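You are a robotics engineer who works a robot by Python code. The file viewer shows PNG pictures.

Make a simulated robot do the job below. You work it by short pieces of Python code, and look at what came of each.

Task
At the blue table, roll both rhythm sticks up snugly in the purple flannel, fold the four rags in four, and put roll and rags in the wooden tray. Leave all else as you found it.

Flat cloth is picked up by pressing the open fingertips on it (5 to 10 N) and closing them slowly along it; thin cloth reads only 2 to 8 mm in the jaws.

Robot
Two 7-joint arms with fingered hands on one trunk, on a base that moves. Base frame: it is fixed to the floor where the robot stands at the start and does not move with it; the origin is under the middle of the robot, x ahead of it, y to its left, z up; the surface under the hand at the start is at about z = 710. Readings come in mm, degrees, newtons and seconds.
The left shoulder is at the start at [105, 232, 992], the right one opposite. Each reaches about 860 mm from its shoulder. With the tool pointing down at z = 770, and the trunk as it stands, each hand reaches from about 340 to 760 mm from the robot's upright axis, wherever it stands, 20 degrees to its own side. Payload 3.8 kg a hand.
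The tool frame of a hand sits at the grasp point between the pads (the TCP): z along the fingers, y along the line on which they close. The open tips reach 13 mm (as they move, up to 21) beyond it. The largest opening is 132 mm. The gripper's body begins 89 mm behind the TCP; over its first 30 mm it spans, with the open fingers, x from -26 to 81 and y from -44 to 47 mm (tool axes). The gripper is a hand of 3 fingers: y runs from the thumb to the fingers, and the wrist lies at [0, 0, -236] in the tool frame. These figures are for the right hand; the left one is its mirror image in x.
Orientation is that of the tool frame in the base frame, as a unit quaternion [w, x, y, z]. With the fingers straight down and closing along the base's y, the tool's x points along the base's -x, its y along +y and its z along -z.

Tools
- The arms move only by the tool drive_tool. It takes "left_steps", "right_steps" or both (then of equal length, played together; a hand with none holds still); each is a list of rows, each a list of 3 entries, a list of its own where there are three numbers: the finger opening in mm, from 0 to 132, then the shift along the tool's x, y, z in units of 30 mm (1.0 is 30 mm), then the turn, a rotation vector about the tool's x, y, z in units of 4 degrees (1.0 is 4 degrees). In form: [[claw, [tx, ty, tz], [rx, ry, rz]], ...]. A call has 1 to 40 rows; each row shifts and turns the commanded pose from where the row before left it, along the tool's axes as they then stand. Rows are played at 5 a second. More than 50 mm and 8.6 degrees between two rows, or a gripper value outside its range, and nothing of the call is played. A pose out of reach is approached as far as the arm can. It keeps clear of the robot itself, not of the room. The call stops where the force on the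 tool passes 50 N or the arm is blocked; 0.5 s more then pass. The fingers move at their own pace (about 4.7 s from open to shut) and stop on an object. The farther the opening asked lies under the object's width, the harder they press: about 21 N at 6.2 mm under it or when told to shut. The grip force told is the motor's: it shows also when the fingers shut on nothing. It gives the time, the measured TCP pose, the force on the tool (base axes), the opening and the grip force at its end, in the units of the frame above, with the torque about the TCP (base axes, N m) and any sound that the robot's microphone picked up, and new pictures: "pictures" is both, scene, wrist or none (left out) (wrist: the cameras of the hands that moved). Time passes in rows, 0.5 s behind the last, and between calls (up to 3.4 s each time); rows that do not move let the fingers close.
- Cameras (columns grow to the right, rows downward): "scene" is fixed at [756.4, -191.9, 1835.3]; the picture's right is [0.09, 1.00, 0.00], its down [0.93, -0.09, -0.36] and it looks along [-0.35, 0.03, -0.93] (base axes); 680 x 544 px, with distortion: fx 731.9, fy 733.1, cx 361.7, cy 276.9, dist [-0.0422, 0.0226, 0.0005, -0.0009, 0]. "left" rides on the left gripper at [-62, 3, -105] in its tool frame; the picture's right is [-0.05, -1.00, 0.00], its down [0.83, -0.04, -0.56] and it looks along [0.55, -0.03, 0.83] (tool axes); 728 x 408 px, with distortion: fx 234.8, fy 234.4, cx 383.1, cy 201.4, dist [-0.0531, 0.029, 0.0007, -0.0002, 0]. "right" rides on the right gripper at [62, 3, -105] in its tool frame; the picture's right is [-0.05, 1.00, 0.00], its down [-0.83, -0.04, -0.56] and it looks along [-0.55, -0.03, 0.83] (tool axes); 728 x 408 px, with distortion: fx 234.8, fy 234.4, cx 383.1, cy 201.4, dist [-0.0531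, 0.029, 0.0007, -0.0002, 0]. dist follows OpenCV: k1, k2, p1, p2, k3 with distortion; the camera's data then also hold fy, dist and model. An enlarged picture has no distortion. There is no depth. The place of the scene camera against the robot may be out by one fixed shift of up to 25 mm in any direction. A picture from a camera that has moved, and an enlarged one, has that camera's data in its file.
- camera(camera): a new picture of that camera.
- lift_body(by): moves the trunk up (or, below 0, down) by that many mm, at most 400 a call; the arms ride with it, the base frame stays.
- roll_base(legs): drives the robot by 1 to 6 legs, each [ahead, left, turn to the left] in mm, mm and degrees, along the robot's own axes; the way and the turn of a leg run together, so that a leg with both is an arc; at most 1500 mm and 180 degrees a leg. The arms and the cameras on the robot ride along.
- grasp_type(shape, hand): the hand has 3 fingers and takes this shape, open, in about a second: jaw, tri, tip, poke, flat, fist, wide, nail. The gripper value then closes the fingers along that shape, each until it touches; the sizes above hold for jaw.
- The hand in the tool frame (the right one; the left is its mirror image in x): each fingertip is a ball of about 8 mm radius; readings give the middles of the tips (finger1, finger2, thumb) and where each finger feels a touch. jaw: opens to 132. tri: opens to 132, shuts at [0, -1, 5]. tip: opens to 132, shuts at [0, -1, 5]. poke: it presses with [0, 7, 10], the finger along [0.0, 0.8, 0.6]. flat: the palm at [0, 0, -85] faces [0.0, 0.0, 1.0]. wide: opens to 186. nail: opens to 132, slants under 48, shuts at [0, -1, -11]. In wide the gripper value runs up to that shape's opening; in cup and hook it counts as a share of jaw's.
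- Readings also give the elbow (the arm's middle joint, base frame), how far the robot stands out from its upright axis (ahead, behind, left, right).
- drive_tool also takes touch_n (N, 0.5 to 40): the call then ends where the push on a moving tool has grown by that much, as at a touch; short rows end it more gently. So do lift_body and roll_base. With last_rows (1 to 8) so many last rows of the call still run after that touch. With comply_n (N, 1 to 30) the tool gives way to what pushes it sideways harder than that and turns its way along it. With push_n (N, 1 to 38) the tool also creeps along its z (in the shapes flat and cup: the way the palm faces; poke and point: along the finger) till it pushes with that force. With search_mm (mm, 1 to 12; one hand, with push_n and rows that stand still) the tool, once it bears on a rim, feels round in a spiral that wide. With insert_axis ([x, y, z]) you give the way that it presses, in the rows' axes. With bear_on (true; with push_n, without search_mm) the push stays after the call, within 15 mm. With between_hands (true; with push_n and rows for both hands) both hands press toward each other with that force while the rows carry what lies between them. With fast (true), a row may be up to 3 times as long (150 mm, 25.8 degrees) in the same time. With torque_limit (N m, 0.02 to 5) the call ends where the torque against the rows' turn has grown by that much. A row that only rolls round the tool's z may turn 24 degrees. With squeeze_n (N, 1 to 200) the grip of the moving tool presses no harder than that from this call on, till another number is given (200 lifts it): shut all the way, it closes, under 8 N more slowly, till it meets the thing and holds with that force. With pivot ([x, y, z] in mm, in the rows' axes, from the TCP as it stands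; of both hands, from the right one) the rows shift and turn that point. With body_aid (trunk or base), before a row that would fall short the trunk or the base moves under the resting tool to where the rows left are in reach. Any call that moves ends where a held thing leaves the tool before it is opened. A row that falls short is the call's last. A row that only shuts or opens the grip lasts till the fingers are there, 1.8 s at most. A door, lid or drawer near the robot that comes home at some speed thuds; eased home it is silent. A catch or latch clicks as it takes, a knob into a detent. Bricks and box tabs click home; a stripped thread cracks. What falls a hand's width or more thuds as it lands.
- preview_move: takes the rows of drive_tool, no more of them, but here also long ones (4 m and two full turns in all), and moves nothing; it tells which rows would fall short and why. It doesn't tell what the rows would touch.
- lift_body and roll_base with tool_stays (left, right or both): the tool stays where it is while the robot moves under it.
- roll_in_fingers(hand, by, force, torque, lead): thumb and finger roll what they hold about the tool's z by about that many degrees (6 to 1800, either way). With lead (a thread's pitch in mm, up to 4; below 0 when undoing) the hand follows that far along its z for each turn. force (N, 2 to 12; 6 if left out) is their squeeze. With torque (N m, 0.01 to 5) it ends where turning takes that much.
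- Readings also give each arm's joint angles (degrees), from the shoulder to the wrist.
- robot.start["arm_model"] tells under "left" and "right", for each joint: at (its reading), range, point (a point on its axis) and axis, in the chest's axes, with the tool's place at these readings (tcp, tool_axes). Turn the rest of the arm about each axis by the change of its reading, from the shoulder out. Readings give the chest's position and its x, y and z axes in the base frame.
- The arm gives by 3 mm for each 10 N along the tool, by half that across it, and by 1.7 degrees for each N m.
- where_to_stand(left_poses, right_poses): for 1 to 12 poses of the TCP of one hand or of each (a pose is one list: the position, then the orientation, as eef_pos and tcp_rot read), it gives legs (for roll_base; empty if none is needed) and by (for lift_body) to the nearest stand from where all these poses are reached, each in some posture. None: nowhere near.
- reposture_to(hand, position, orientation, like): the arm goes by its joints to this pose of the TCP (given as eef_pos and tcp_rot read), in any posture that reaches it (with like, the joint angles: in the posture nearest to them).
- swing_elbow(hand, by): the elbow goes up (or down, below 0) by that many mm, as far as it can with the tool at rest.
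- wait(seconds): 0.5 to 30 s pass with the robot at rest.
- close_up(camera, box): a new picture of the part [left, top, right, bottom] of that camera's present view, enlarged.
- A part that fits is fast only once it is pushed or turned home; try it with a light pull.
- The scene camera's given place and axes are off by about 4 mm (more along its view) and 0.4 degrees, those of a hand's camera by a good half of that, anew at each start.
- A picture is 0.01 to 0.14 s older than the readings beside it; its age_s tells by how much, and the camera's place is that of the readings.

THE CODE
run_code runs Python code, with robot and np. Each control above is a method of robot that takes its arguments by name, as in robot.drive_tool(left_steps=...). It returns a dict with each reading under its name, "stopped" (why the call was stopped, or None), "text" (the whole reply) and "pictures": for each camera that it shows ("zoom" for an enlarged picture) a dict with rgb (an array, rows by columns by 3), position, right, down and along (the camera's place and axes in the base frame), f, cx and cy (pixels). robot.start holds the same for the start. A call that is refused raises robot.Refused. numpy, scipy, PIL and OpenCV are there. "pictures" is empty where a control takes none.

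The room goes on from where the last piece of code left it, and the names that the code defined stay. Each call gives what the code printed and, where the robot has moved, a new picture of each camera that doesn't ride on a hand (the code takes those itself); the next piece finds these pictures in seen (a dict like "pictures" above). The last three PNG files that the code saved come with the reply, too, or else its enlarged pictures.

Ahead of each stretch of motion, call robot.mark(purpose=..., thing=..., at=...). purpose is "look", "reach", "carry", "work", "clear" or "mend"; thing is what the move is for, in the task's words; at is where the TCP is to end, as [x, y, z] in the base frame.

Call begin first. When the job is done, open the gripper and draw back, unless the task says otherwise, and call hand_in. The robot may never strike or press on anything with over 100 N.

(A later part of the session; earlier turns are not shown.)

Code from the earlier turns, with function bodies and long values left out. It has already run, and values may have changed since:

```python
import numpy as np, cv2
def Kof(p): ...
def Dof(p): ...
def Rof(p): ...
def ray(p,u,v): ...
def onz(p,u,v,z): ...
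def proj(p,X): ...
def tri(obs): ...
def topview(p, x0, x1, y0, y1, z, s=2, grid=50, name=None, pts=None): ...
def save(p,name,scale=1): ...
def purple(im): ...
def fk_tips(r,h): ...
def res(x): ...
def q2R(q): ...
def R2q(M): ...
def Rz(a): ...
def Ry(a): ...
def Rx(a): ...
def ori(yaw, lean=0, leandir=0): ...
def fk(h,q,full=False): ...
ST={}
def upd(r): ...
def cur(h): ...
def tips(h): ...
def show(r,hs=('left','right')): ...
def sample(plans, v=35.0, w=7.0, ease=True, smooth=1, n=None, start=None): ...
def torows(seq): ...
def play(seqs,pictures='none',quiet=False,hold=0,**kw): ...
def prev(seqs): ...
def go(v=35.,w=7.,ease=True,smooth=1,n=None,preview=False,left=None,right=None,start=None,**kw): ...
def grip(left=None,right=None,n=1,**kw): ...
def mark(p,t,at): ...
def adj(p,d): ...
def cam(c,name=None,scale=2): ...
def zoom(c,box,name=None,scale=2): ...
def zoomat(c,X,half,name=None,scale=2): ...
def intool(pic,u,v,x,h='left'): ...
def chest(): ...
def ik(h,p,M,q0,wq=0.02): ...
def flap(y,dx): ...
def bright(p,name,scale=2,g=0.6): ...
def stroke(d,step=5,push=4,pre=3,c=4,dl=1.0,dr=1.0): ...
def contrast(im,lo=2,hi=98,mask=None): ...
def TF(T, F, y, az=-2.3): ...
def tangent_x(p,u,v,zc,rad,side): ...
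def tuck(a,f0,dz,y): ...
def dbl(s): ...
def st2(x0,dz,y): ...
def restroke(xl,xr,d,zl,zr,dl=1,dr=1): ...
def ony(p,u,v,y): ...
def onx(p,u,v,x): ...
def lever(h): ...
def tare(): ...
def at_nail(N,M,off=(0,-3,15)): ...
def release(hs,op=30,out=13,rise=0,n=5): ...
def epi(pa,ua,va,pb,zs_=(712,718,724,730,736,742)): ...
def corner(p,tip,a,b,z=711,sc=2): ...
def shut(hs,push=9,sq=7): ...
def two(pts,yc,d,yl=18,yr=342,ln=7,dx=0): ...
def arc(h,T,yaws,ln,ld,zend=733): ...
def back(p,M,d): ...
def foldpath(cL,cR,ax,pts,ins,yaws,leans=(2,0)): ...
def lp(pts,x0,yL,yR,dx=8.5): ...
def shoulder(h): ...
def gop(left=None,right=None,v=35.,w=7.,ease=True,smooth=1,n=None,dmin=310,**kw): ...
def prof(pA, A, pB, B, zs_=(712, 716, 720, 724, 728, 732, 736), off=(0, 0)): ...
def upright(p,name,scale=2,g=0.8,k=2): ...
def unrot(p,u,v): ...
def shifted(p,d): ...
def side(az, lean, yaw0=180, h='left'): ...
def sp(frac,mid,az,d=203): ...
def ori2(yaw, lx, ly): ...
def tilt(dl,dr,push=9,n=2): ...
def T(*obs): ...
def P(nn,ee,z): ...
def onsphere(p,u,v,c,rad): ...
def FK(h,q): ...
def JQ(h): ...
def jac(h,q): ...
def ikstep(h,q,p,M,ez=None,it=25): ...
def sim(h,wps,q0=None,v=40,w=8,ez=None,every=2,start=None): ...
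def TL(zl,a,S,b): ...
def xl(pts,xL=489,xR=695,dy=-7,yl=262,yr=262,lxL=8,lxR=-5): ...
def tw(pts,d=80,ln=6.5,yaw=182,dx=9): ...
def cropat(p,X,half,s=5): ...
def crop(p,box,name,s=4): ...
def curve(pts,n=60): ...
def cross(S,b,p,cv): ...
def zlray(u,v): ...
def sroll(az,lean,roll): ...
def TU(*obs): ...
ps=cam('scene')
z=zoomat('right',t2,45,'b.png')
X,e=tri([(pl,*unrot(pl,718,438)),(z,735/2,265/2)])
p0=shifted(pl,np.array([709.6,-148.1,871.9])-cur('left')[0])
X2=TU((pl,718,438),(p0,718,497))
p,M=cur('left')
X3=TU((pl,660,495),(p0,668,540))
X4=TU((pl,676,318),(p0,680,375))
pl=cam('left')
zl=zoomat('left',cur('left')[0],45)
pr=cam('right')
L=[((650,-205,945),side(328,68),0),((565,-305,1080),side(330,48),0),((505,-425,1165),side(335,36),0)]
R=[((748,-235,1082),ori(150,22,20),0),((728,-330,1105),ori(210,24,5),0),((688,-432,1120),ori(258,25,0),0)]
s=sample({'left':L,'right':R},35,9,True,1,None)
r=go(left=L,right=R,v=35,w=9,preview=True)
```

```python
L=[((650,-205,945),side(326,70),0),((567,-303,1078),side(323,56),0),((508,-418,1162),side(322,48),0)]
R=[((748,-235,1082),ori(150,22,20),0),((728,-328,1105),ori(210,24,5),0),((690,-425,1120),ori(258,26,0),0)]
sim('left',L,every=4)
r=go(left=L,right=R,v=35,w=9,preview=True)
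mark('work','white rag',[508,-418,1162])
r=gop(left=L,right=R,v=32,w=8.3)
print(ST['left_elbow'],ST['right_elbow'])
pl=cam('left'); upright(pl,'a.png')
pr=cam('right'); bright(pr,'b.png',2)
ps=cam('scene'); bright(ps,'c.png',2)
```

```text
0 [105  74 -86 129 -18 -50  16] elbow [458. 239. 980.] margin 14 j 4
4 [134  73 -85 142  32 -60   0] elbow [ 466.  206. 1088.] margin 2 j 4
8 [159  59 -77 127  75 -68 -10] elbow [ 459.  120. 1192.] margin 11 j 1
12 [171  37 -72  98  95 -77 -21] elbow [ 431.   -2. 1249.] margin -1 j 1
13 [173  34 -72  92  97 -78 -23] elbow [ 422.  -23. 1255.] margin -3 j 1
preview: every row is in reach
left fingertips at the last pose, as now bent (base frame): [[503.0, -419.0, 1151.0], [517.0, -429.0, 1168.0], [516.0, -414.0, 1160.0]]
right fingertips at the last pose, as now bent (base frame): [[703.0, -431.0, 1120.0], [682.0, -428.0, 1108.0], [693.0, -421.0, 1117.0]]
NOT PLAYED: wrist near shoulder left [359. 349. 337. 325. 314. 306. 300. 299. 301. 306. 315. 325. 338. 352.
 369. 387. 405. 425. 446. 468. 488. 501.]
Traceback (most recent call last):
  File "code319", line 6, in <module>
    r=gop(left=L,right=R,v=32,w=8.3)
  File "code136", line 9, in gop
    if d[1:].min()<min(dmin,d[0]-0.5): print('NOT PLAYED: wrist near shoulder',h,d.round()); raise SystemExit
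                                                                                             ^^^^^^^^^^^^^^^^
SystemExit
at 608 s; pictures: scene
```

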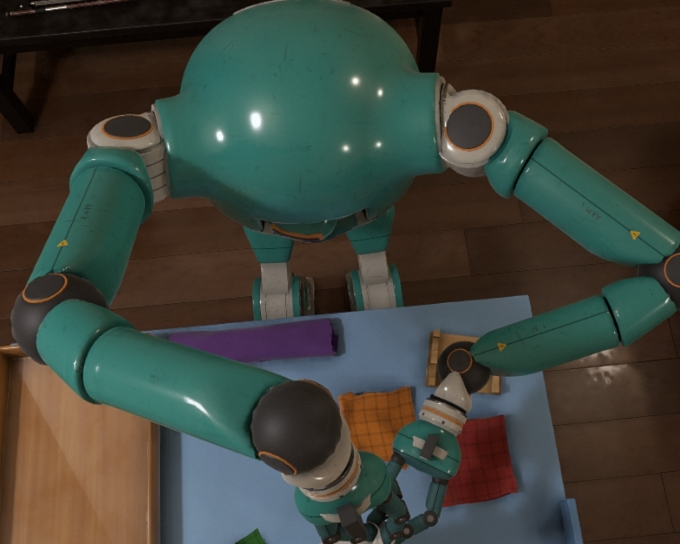

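```python
L=[((672,-232,942),side(328,68),0),((585,-322,1072),side(325,54),0),((508,-418,1162),side(322,48),0)]
R=[((754,-250,1082),ori(150,22,20),0),((742,-338,1105),ori(210,24,5),0),((690,-425,1120),ori(258,26,0),0)]
sim('left',L,every=4)
s=sample({'left':L,'right':R},32,8.3,True,1,None)
print([round(np.linalg.norm(a[0]-b[0])) for a,b in zip(s['left'],s['right'])])
mark('work','white rag',[508,-418,1162])
r=gop(left=L,right=R,v=32,w=8.3)
print(ST['left_elbow'],ST['right_elbow'])
pl=cam('left'); upright(pl,'a.png')
pr=cam('right'); bright(pr,'b.png',2)
ps=cam('scene'); bright(ps,'c.png',2)
```

```text
0 [105  74 -86 129 -18 -50  16] elbow [458. 239. 980.] margin 14 j 4
4 [135  66 -85 135  35 -63   0] elbow [ 489.  173. 1090.] margin 8 j 4
8 [157  53 -77 121  75 -70 -11] elbow [ 474.   93. 1188.] margin 13 j 1
12 [170  36 -71  97  94 -79 -21] elbow [ 437.   -8. 1243.] margin 0 j 1
13 [172  33 -70  92  96 -80 -22] elbow [ 428.  -25. 1250.] margin -1 j 1
[191, 186, 180, 174, 170, 166, 163, 159, 155, 151, 149, 149, 150, 154, 158, 162, 165, 168, 173, 178, 183, 187]
t 612.8 stopped: None
  left [ 508.2 -417.  1163.4] yaw -128.1 z [ 0.58 -0.46 -0.67] F [0.2, -0.5, -0.2] gap 0.0 gf 8.1 q [160, 27, -53, 92, 83, -94, -23]
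  right [ 690.4 -425.1 1119.3] yaw -100.5 z [ 0.44  0.   -0.9 ] F [-0.3, -0.3, 0.5] gap 0.0 gf 8.1 q [153, 71, -71, 86, -82, 106, -28]
  | left joints allow a turn about the tool's z of: [150.0, -200.0]
  | right joints allow a turn about the tool's z of: [200.0, -140.0]
  | stops so far: 2
  err left [0.2 1.  1.4] 0.3
[469.0, -52.9, 1202.1] [443.1, -627.2, 1164.1]
at 615 s; pictures: scene, a.png, b.png, c.png
```

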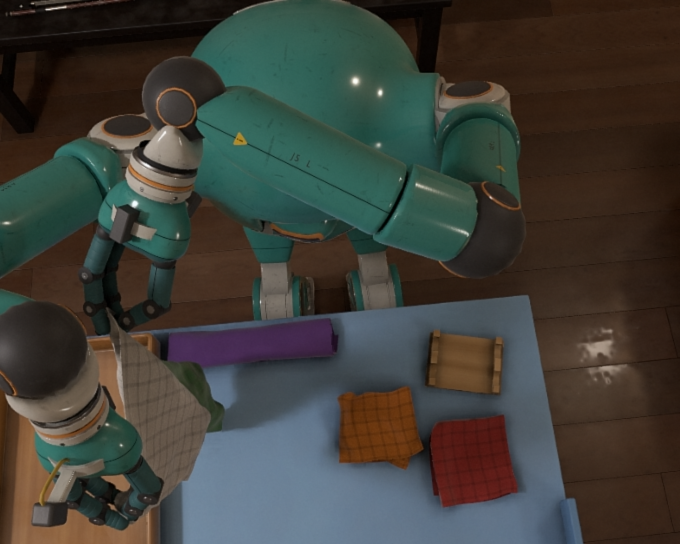

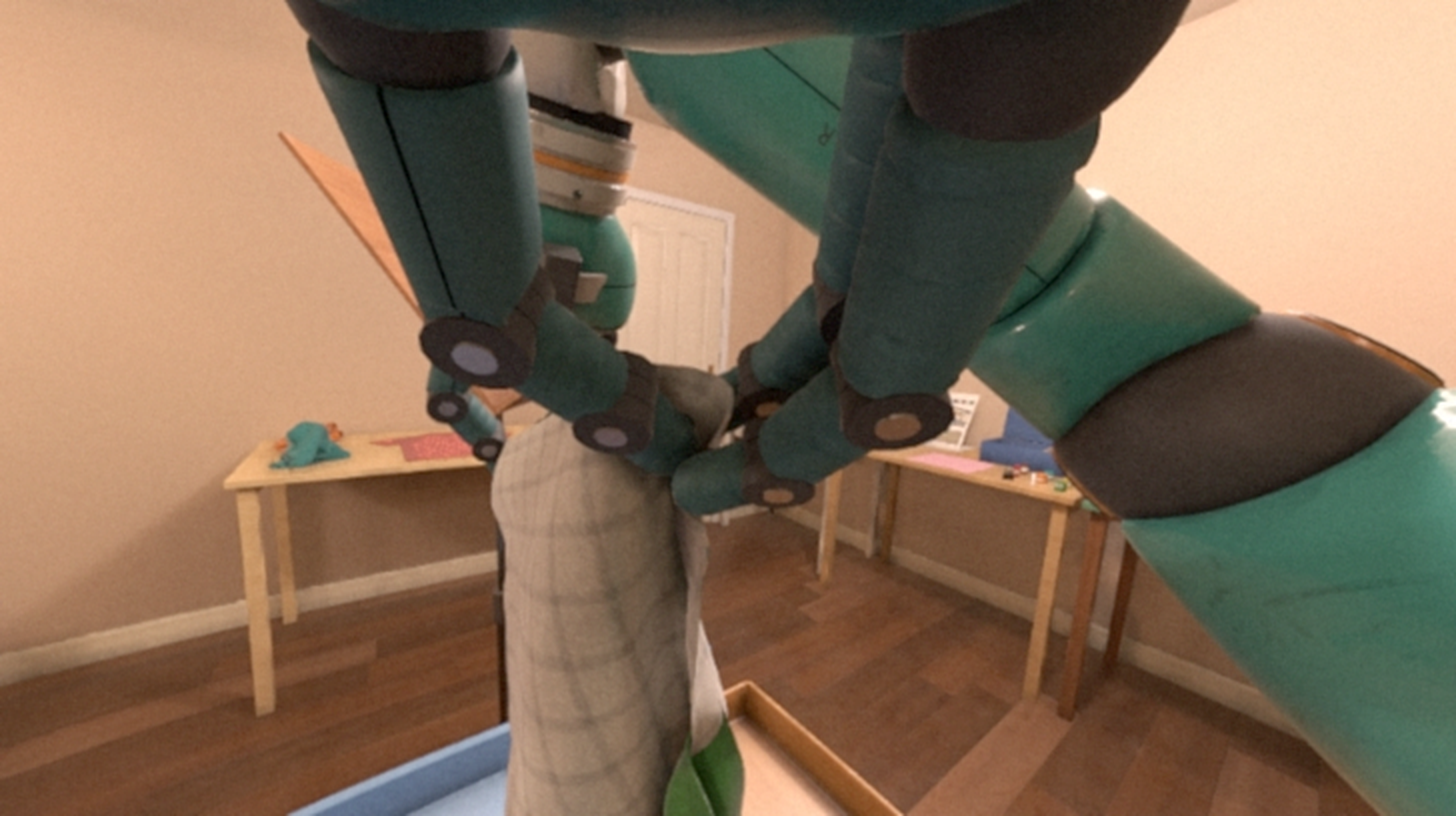

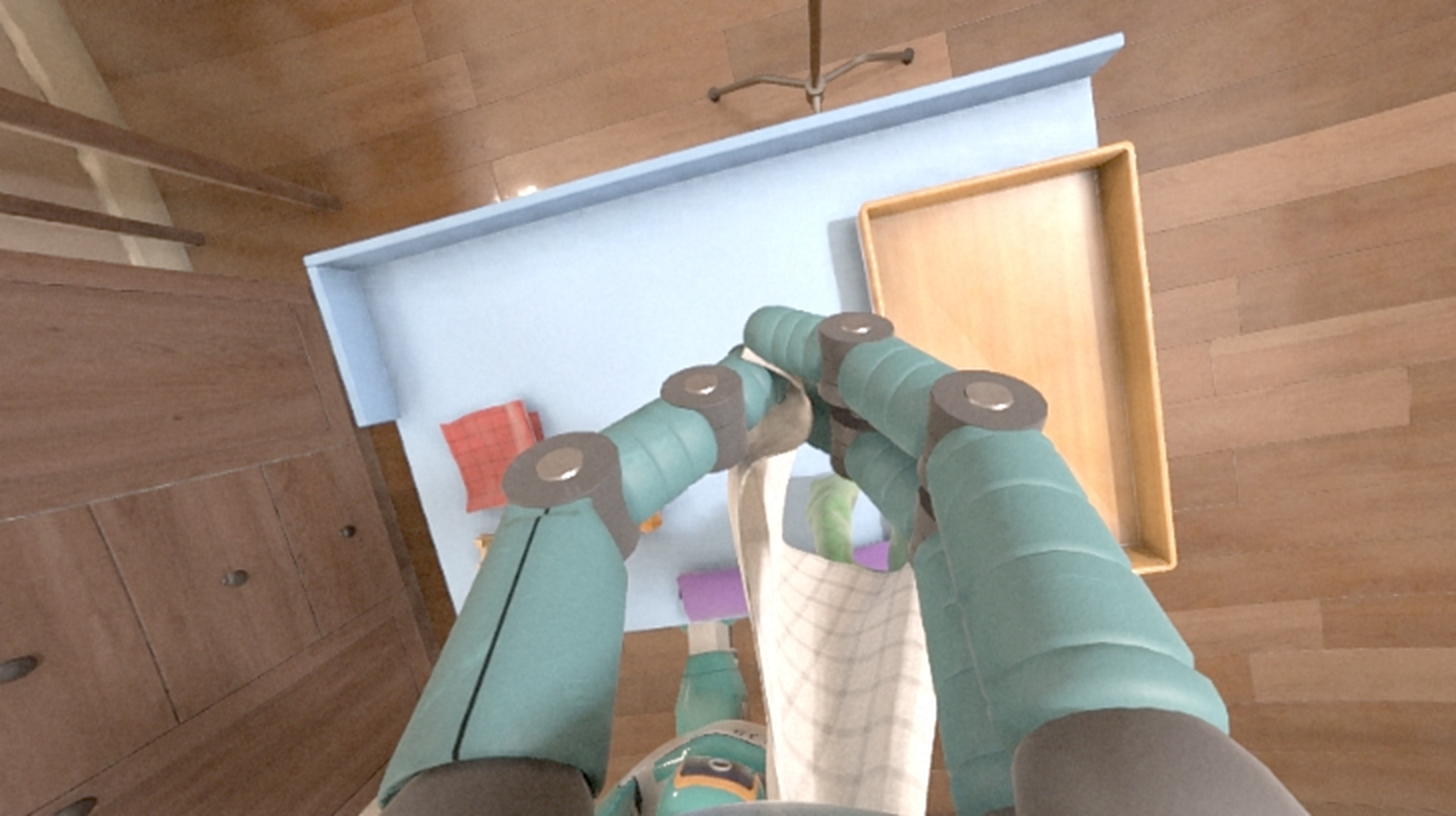

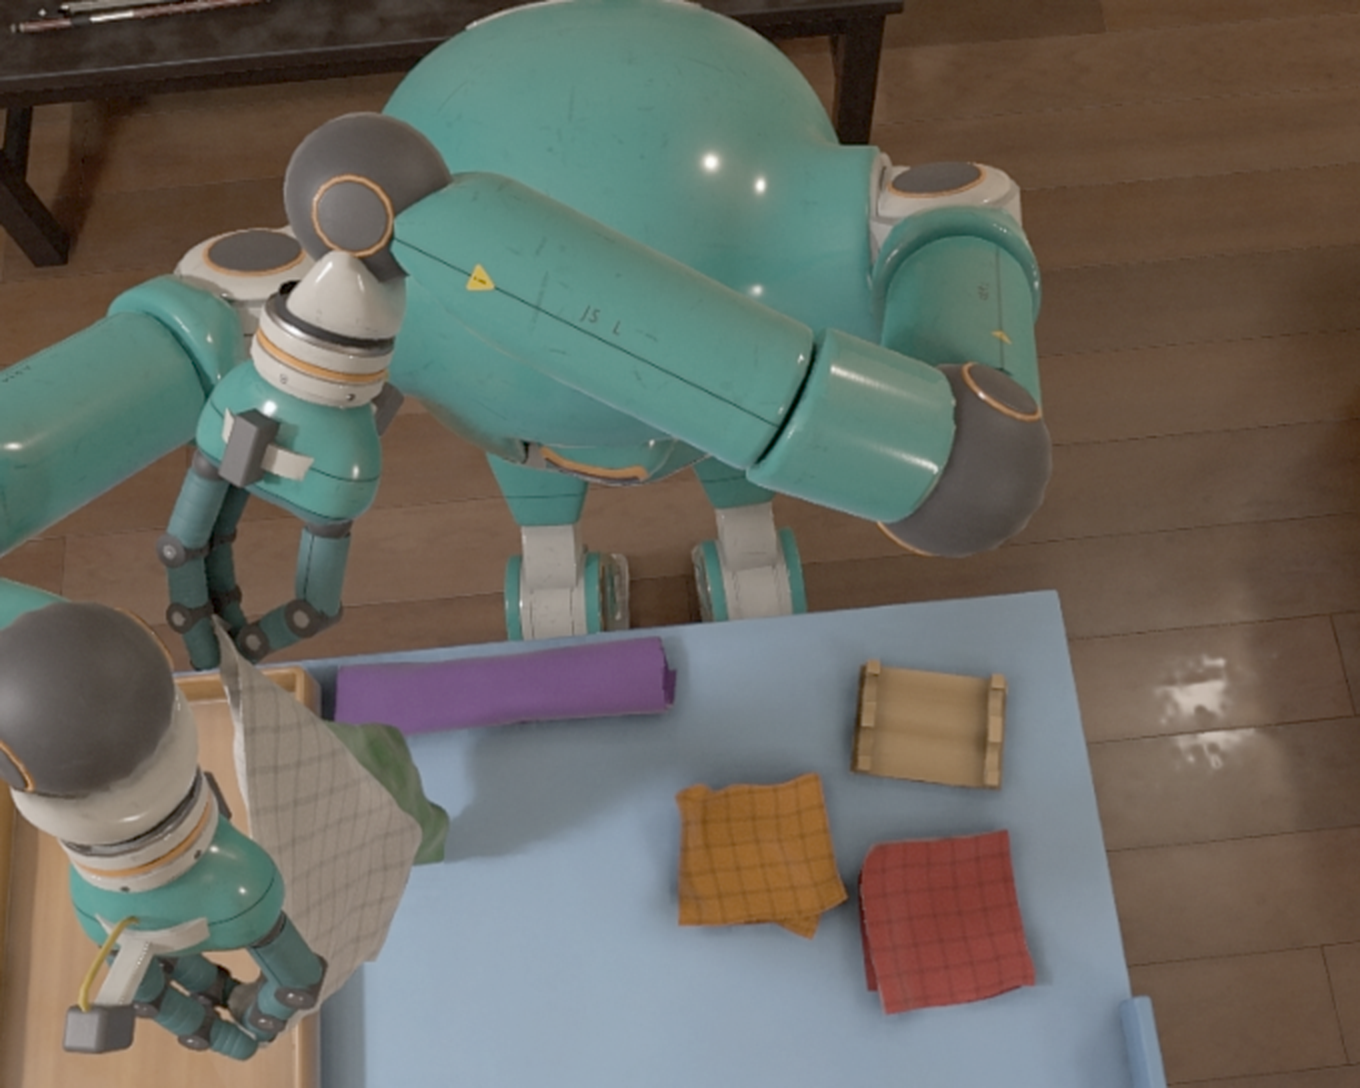

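```python
print(onz(ps,442/2,860/2,710),onz(ps,448/2,820/2,720))
zr=zoom('right',[370,200,490,310],'a.png')
zs=zoom('scene',[140,330,260,490],'b.png')
print(T((ps,442,860),(pr,812,482)))
```

```text
[ 545.38442455 -395.18630806  710.        ] [ 517.21325405 -387.67622036  720.        ]
(array([ 543.5, -394.5,  729.4]), [5.8, 5.8])
at 615 s; pictures: a.png, b.png
```

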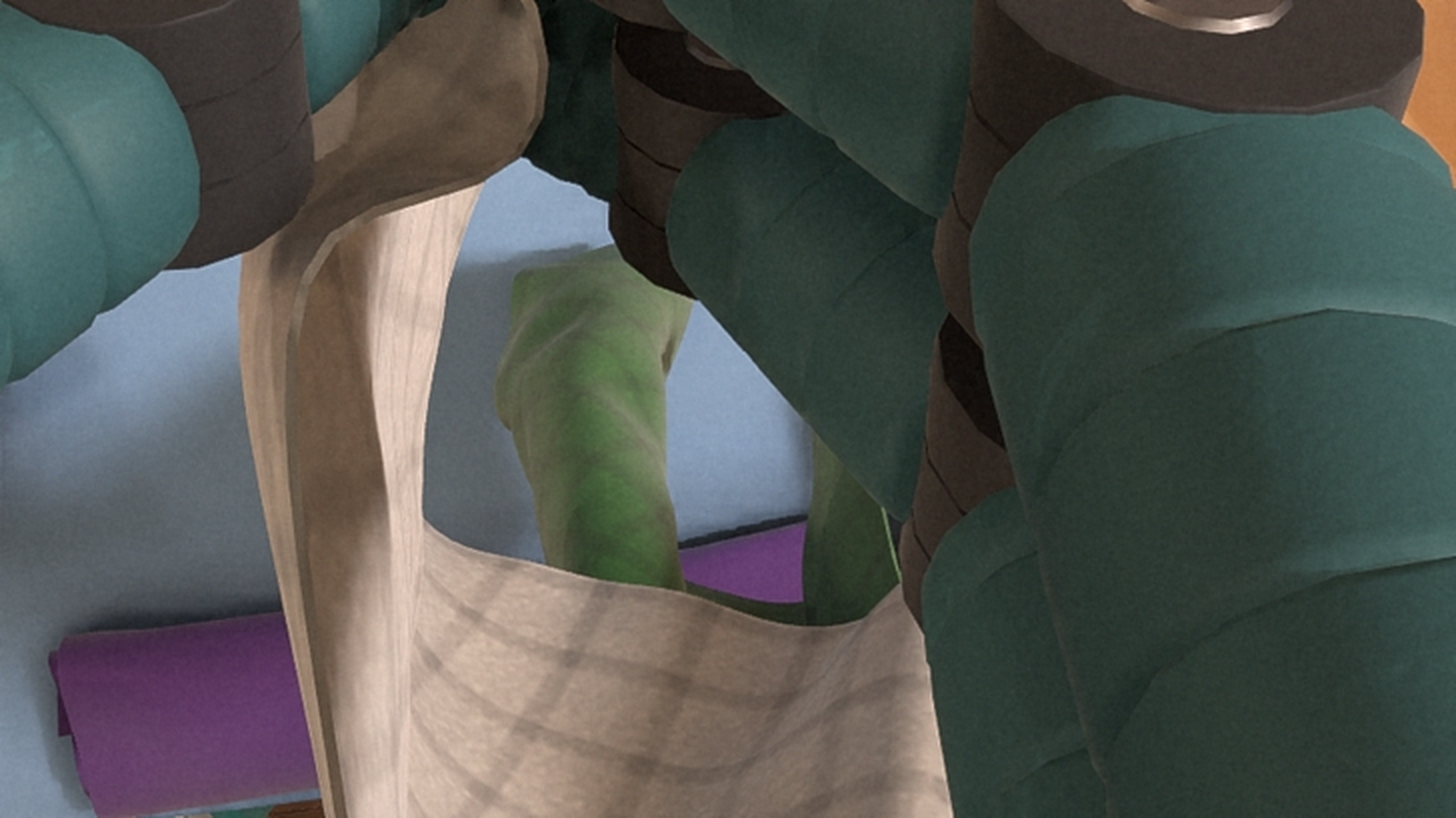

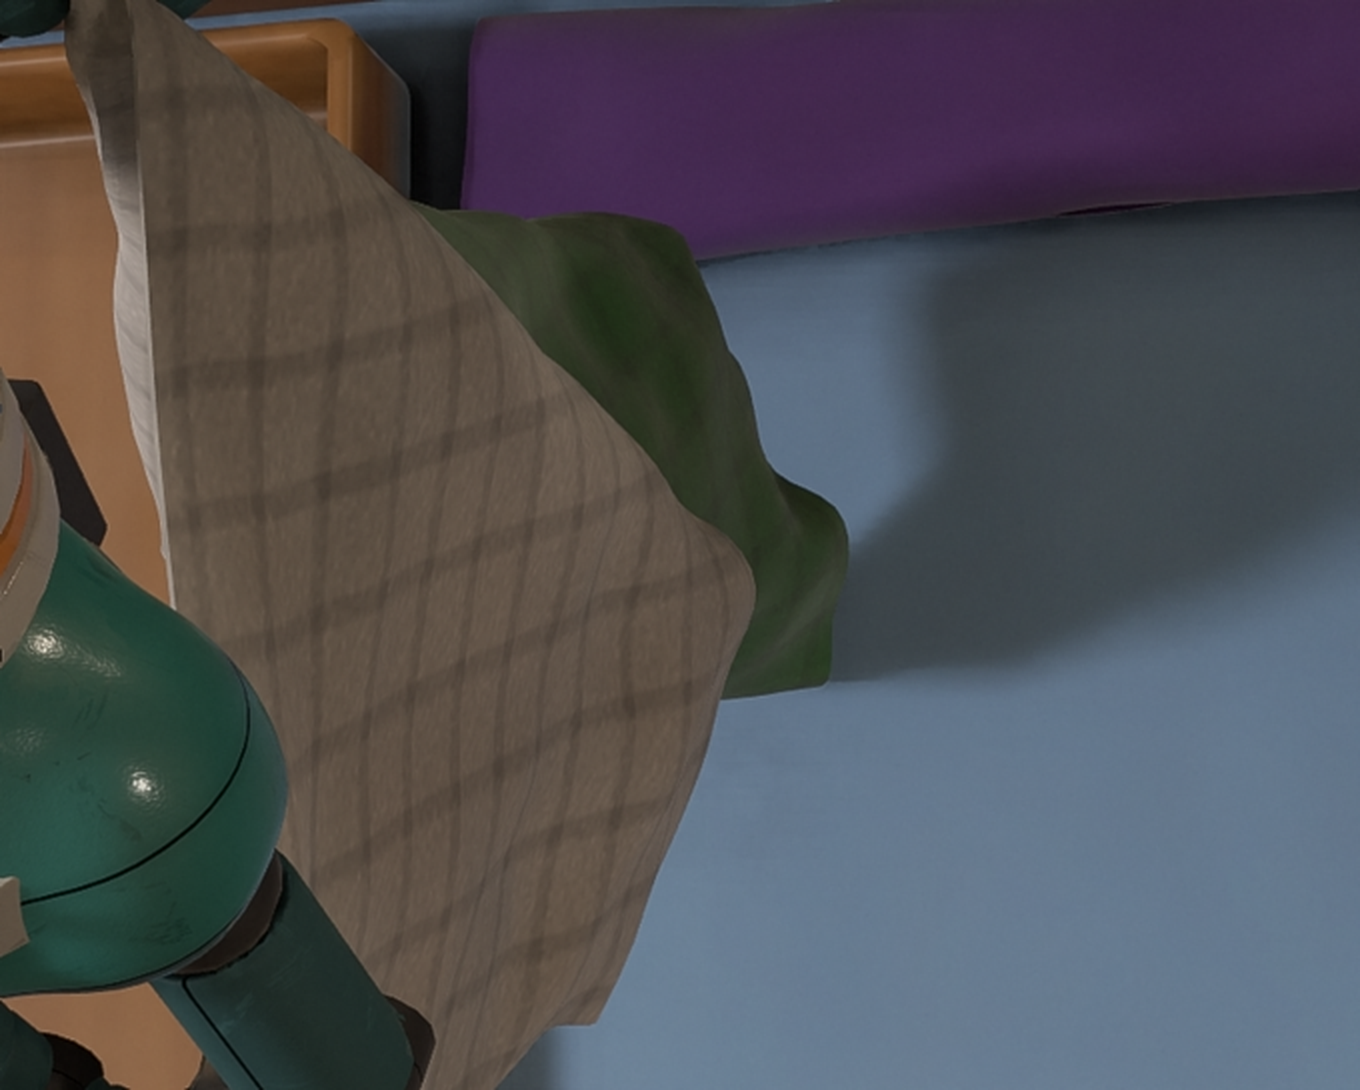

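```python
L=[((499,-385,1115),side(330,42),0),((500,-322,1042),side(340,28),0),((522,-274,982),side(348,16),0),((567,-268,965),side(350,12),0)]
R=[((694,-392,1092),ori2(260,24,0),0),((705,-328,1036),ori2(260,22,0),0),((730,-280,982),ori2(260,20,0),0),((777,-275,966),ori2(260,19,0),0)]
sim('left',L,every=4); sim('right',R,every=4)
s=sample({'left':L,'right':R},22,7,True,1,None)
print([round(np.linalg.norm(a[0]-b[0])) for a,b in zip(s['left'],s['right'])])
mark('work','white rag',[567,-268,965])
r=gop(left=L,right=R,v=22,w=7)
print(ST['left_elbow'],ST['right_elbow'])
pl=cam('left'); upright(pl,'a.png')
pr=cam('right'); bright(pr,'b.png',2)
ps=cam('scene'); bright(ps,'c.png',2)
```

```text
0 [160  27 -53  92  83 -94 -23] elbow [ 470.  -52. 1202.] margin 9 j 1
4 [ 154   31  -55  103   93 -104   -4] elbow [ 494.  -29. 1174.] margin 10 j 6
8 [ 140   38  -59  103  100 -106   -2] elbow [ 529.   21. 1109.] margin 8 j 6
9 [ 139   38  -60  100   99 -106   -5] elbow [ 532.   24. 1101.] margin 9 j 6
0 [153  71 -71  87 -82 106 -27] elbow [ 443. -627. 1164.] margin 8 j 6
4 [147  59 -74  89 -84  99 -18] elbow [ 487. -576. 1146.] margin 15 j 6
8 [142  45 -78  70 -88  93 -24] elbow [ 525. -505. 1113.] margin 22 j 6
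[188, 189, 192, 195, 198, 200, 202, 204, 205, 206, 207, 208, 209, 210, 210]
t 617.9 stopped: None
  left [ 566.9 -268.2  964.9] yaw -100.3 z [ 0.2  -0.03 -0.98] F [0.1, -0.3, 0.0] gap 0.0 gf 8.0 q [144, 40, -67, 100, 104, -100, -7]
  right [ 776.9 -276.   966.4] yaw -99.7 z [ 0.33  0.   -0.95] F [-0.2, -0.9, -0.1] gap 0.0 gf 7.8 q [142, 45, -78, 70, -88, 92, -24]
  | left joints allow a turn about the tool's z of: [160.0, -190.0]
  | right joints allow a turn about the tool's z of: [190.0, -140.0]
  | stops so far: 2
[521.1, 30.9, 1127.1] [524.0, -506.0, 1114.1]
at 619 s; pictures: scene, a.png, b.png, c.png
```

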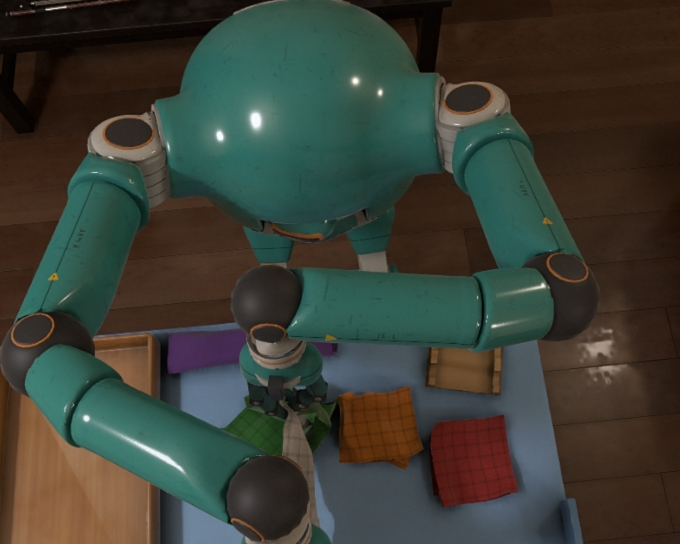

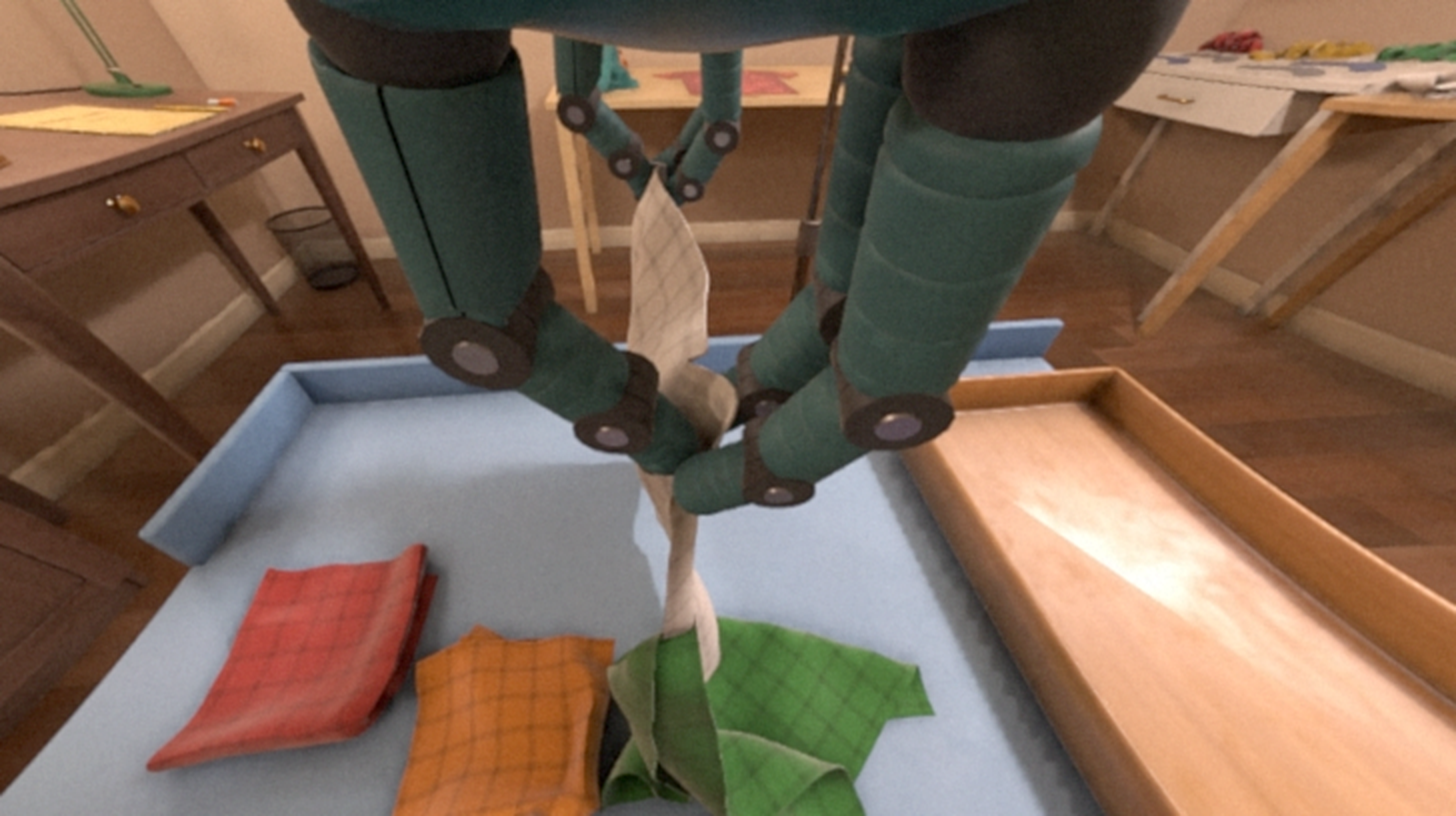

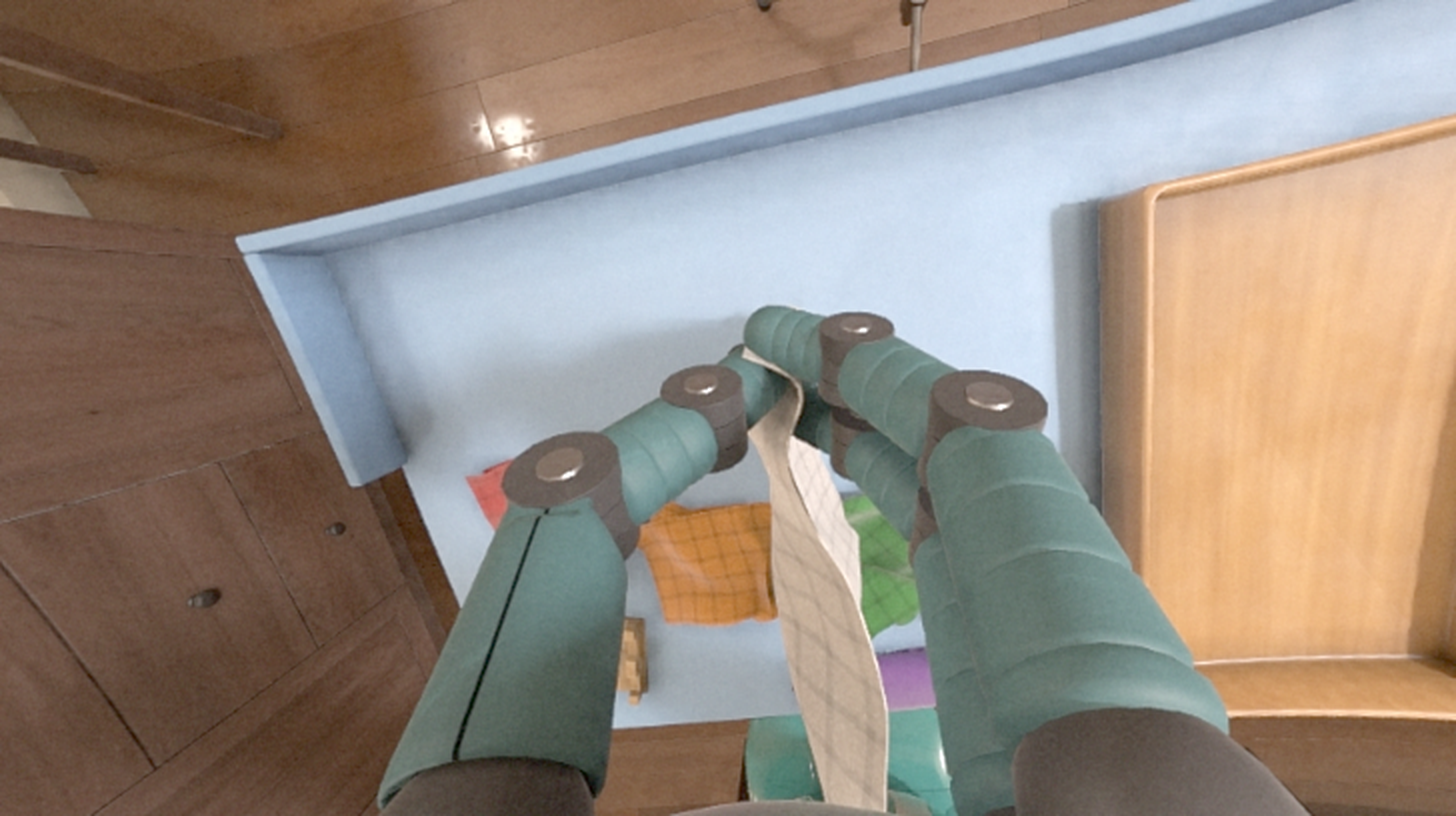

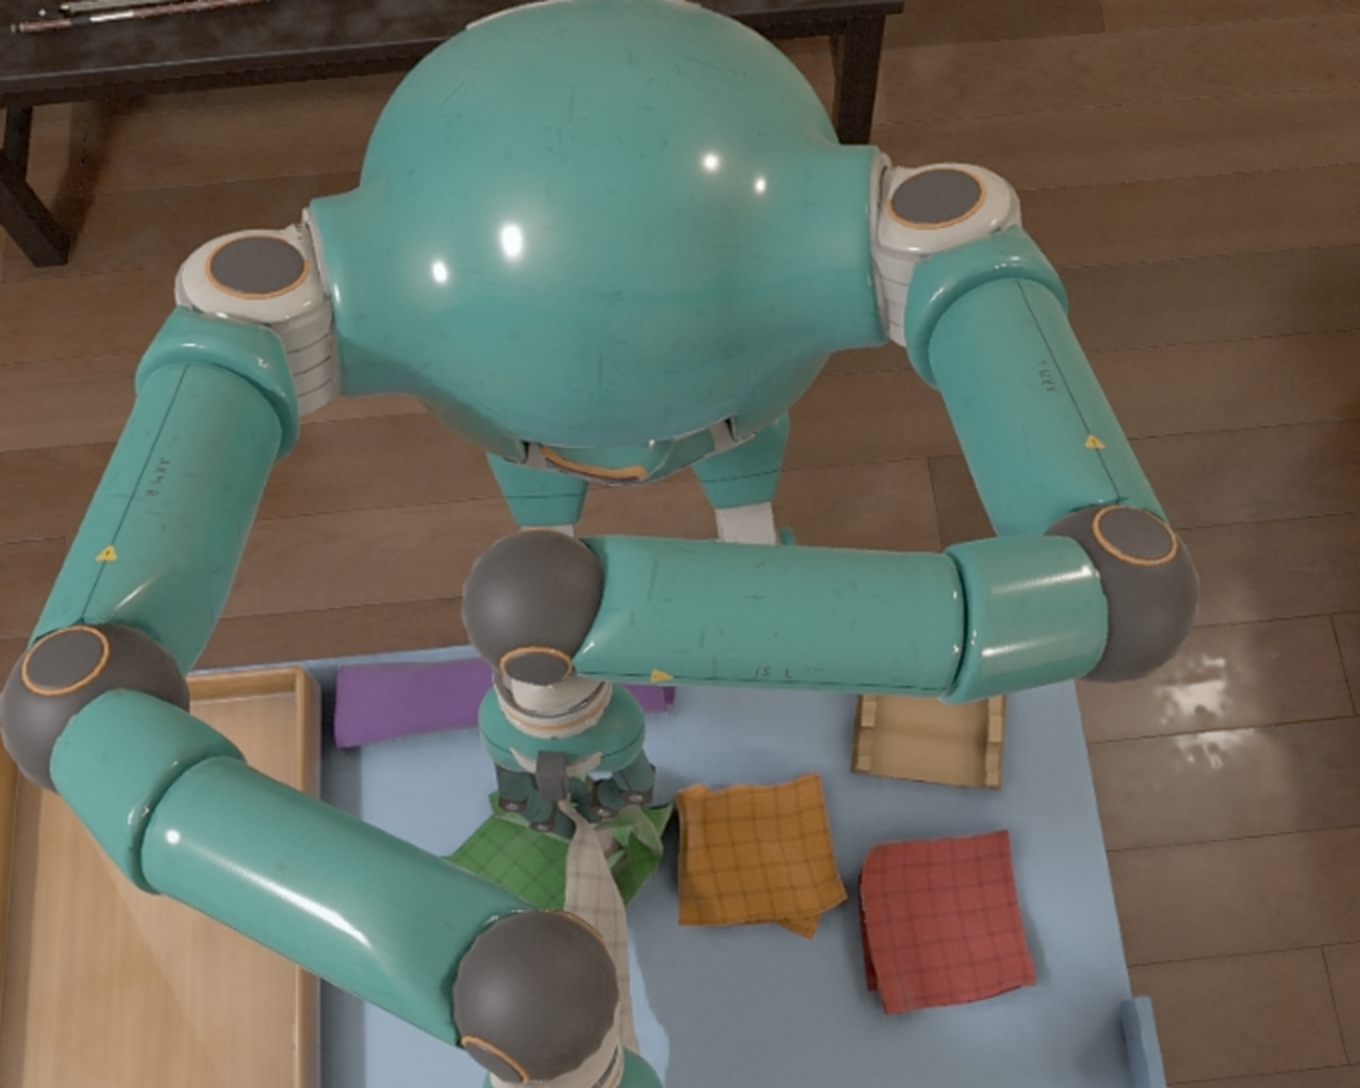

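```python
topview(pl,450,850,-520,-60,710,s=2,grid=50,name='a.png')
zl=zoom('left',[250,0,480,130]); upright(zl,'b.png')
zs=zoom('scene',[200,380,360,544],'c.png')
```

```text
at 619 s; pictures: a.png, b.png, c.png
```

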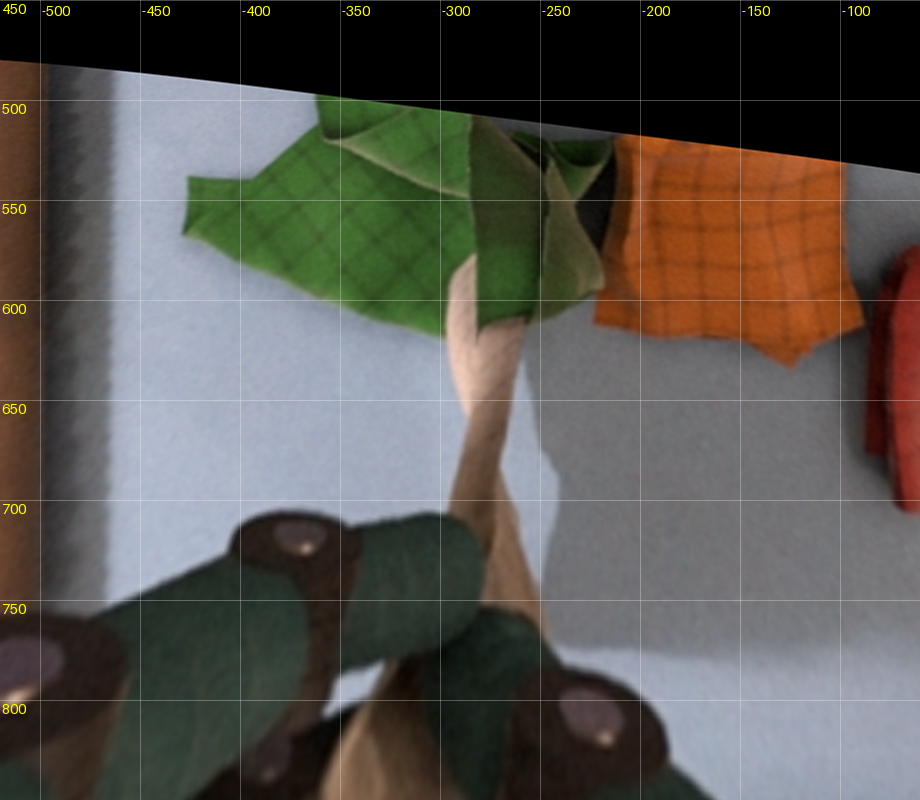

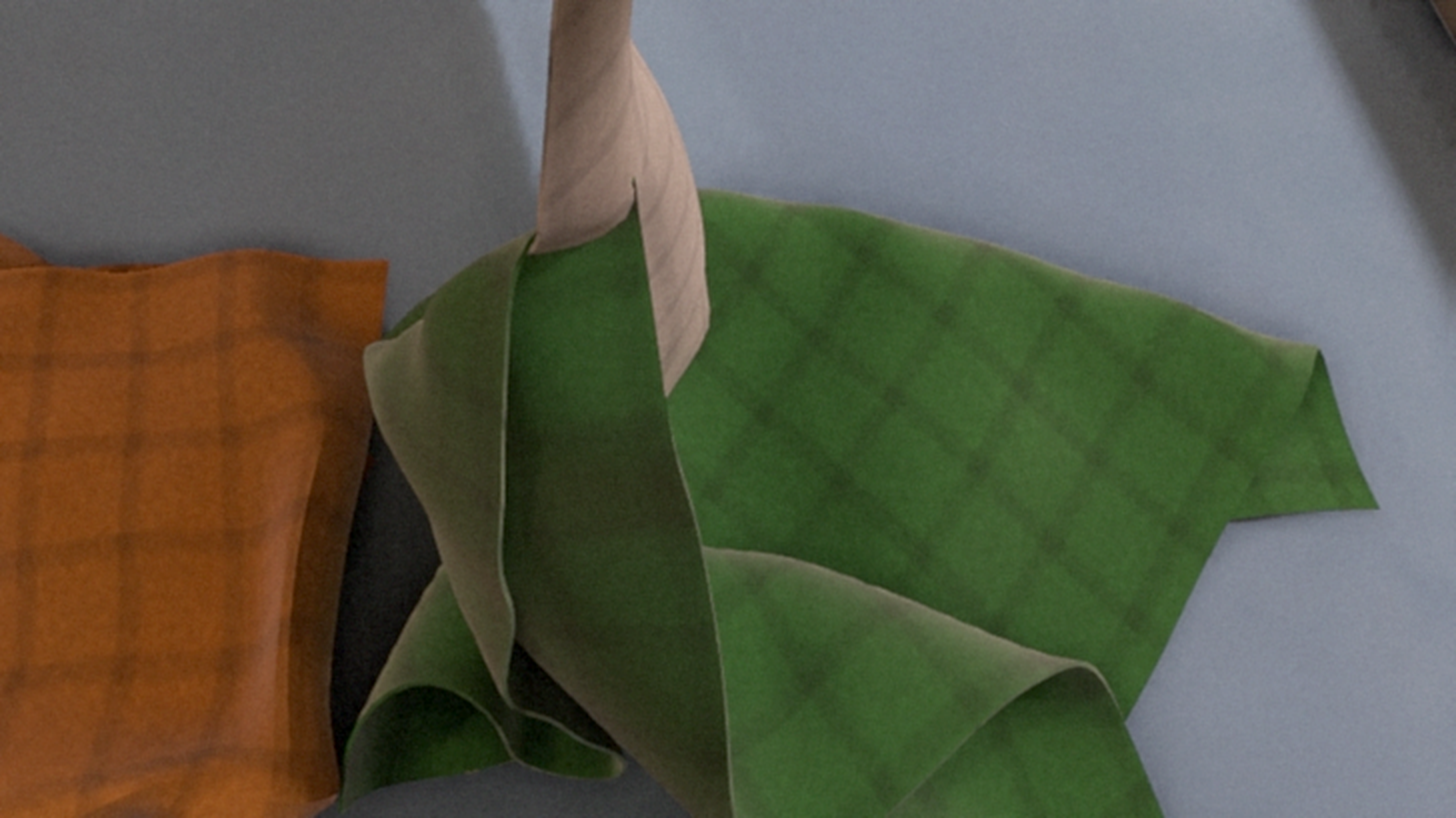

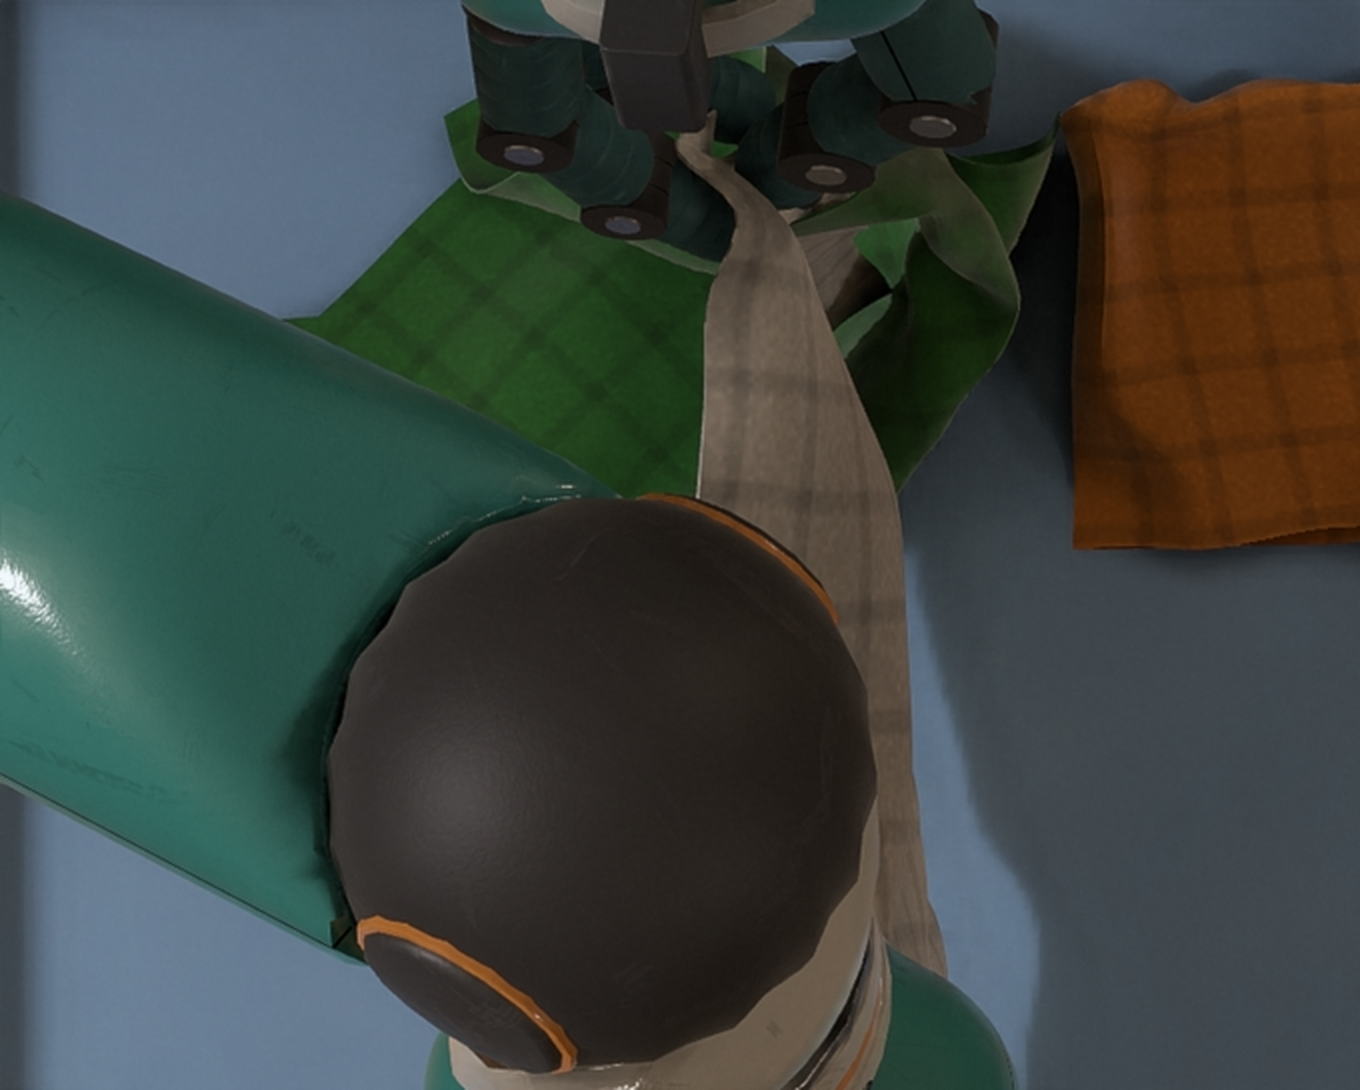

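```python
P=[(-303,964,0,20,0),(-320,942,3,18,0),(-352,910,6,18,0),(-402,866,8,18,0),(-458,820,8,16,0)]
W=xl(P,xL=597,xR=811,dy=-7,yl=262,yr=262,lxL=19,lxR=24)
sim('left',W['left'],every=3); sim('right',W['right'],every=3)
go(**W,preview=True)
mark('work','white rag',[597,-458,820])
r=gop(**W,v=18,w=6)
print(ST['left_elbow'],ST['right_elbow'])
pl=cam('left'); upright(pl,'a.png')
pr=cam('right'); bright(pr,'b.png',2)
ps=cam('scene'); bright(ps,'c.png',2)
```

```text
0 [ 144   40  -67  100  104 -100   -7] elbow [ 521.   31. 1127.] margin 15 j 6
3 [146  33 -72  94  96 -99  -5] elbow [ 519.  -10. 1133.] margin 16 j 6
6 [146  24 -76  86  93 -99  -5] elbow [ 518.  -60. 1119.] margin 16 j 6
9 [145  16 -79  78  91 -98  -6] elbow [ 510. -106. 1100.] margin 17 j 6
12 [144   7 -81  68  89 -96  -8] elbow [ 497. -149. 1078.] margin 19 j 6
15 [143  -1 -83  56  88 -93 -11] elbow [ 478. -186. 1057.] margin 21 j 6
16 [143  -3 -83  54  88 -93 -12] elbow [ 472. -194. 1051.] margin 19 j 2
0 [142  46 -78  70 -88  92 -24] elbow [ 524. -506. 1114.] margin 22 j 6
3 [140  50 -79  72 -92  88 -29] elbow [ 522. -531. 1107.] margin 27 j 6
6 [134  57 -78  79 -92  81 -30] elbow [ 514. -577. 1083.] margin 33 j 6
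9 [129  64 -78  84 -92  76 -32] elbow [ 501. -615. 1063.] margin 39 j 6
12 [124  69 -78  86 -92  71 -35] elbow [ 486. -644. 1048.] margin 43 j 6
15 [120  73 -78  87 -92  67 -38] elbow [ 474. -663. 1036.] margin 47 j 6
16 [119  73 -78  87 -92  66 -39] elbow [ 471. -667. 1034.] margin 48 j 6
preview: every row is in reach
left fingertips at the last pose, as now bent (base frame): [[588.0, -459.0, 811.0], [611.0, -463.0, 817.0], [600.0, -451.0, 817.0]]
right fingertips at the last pose, as now bent (base frame): [[824.0, -467.0, 821.0], [803.0, -468.0, 808.0], [813.0, -459.0, 818.0]]
t 622.3 stopped: None
  left [ 598.1 -457.7  820.8] yaw -96.1 z [ 0.33  0.13 -0.94] F [-0.3, -0.5, 0.2] gap 0.0 gf 8.5 q [143, -3, -82, 53, 87, -94, -12]
  right [ 811.1 -464.8  820.2] yaw -95.8 z [ 0.4   0.12 -0.91] F [-0.5, -0.6, 0.2] gap 0.0 gf 8.3 q [120, 74, -79, 87, -92, 66, -39]
  | left joints allow a turn about the tool's z of: [160.0, -180.0]
  | right joints allow a turn about the tool's z of: [210.0, -130.0]
  | stops so far: 2
[473.0, -194.1, 1048.9] [470.9, -666.0, 1035.0]
at 622 s; pictures: scene, a.png, b.png, c.png
```

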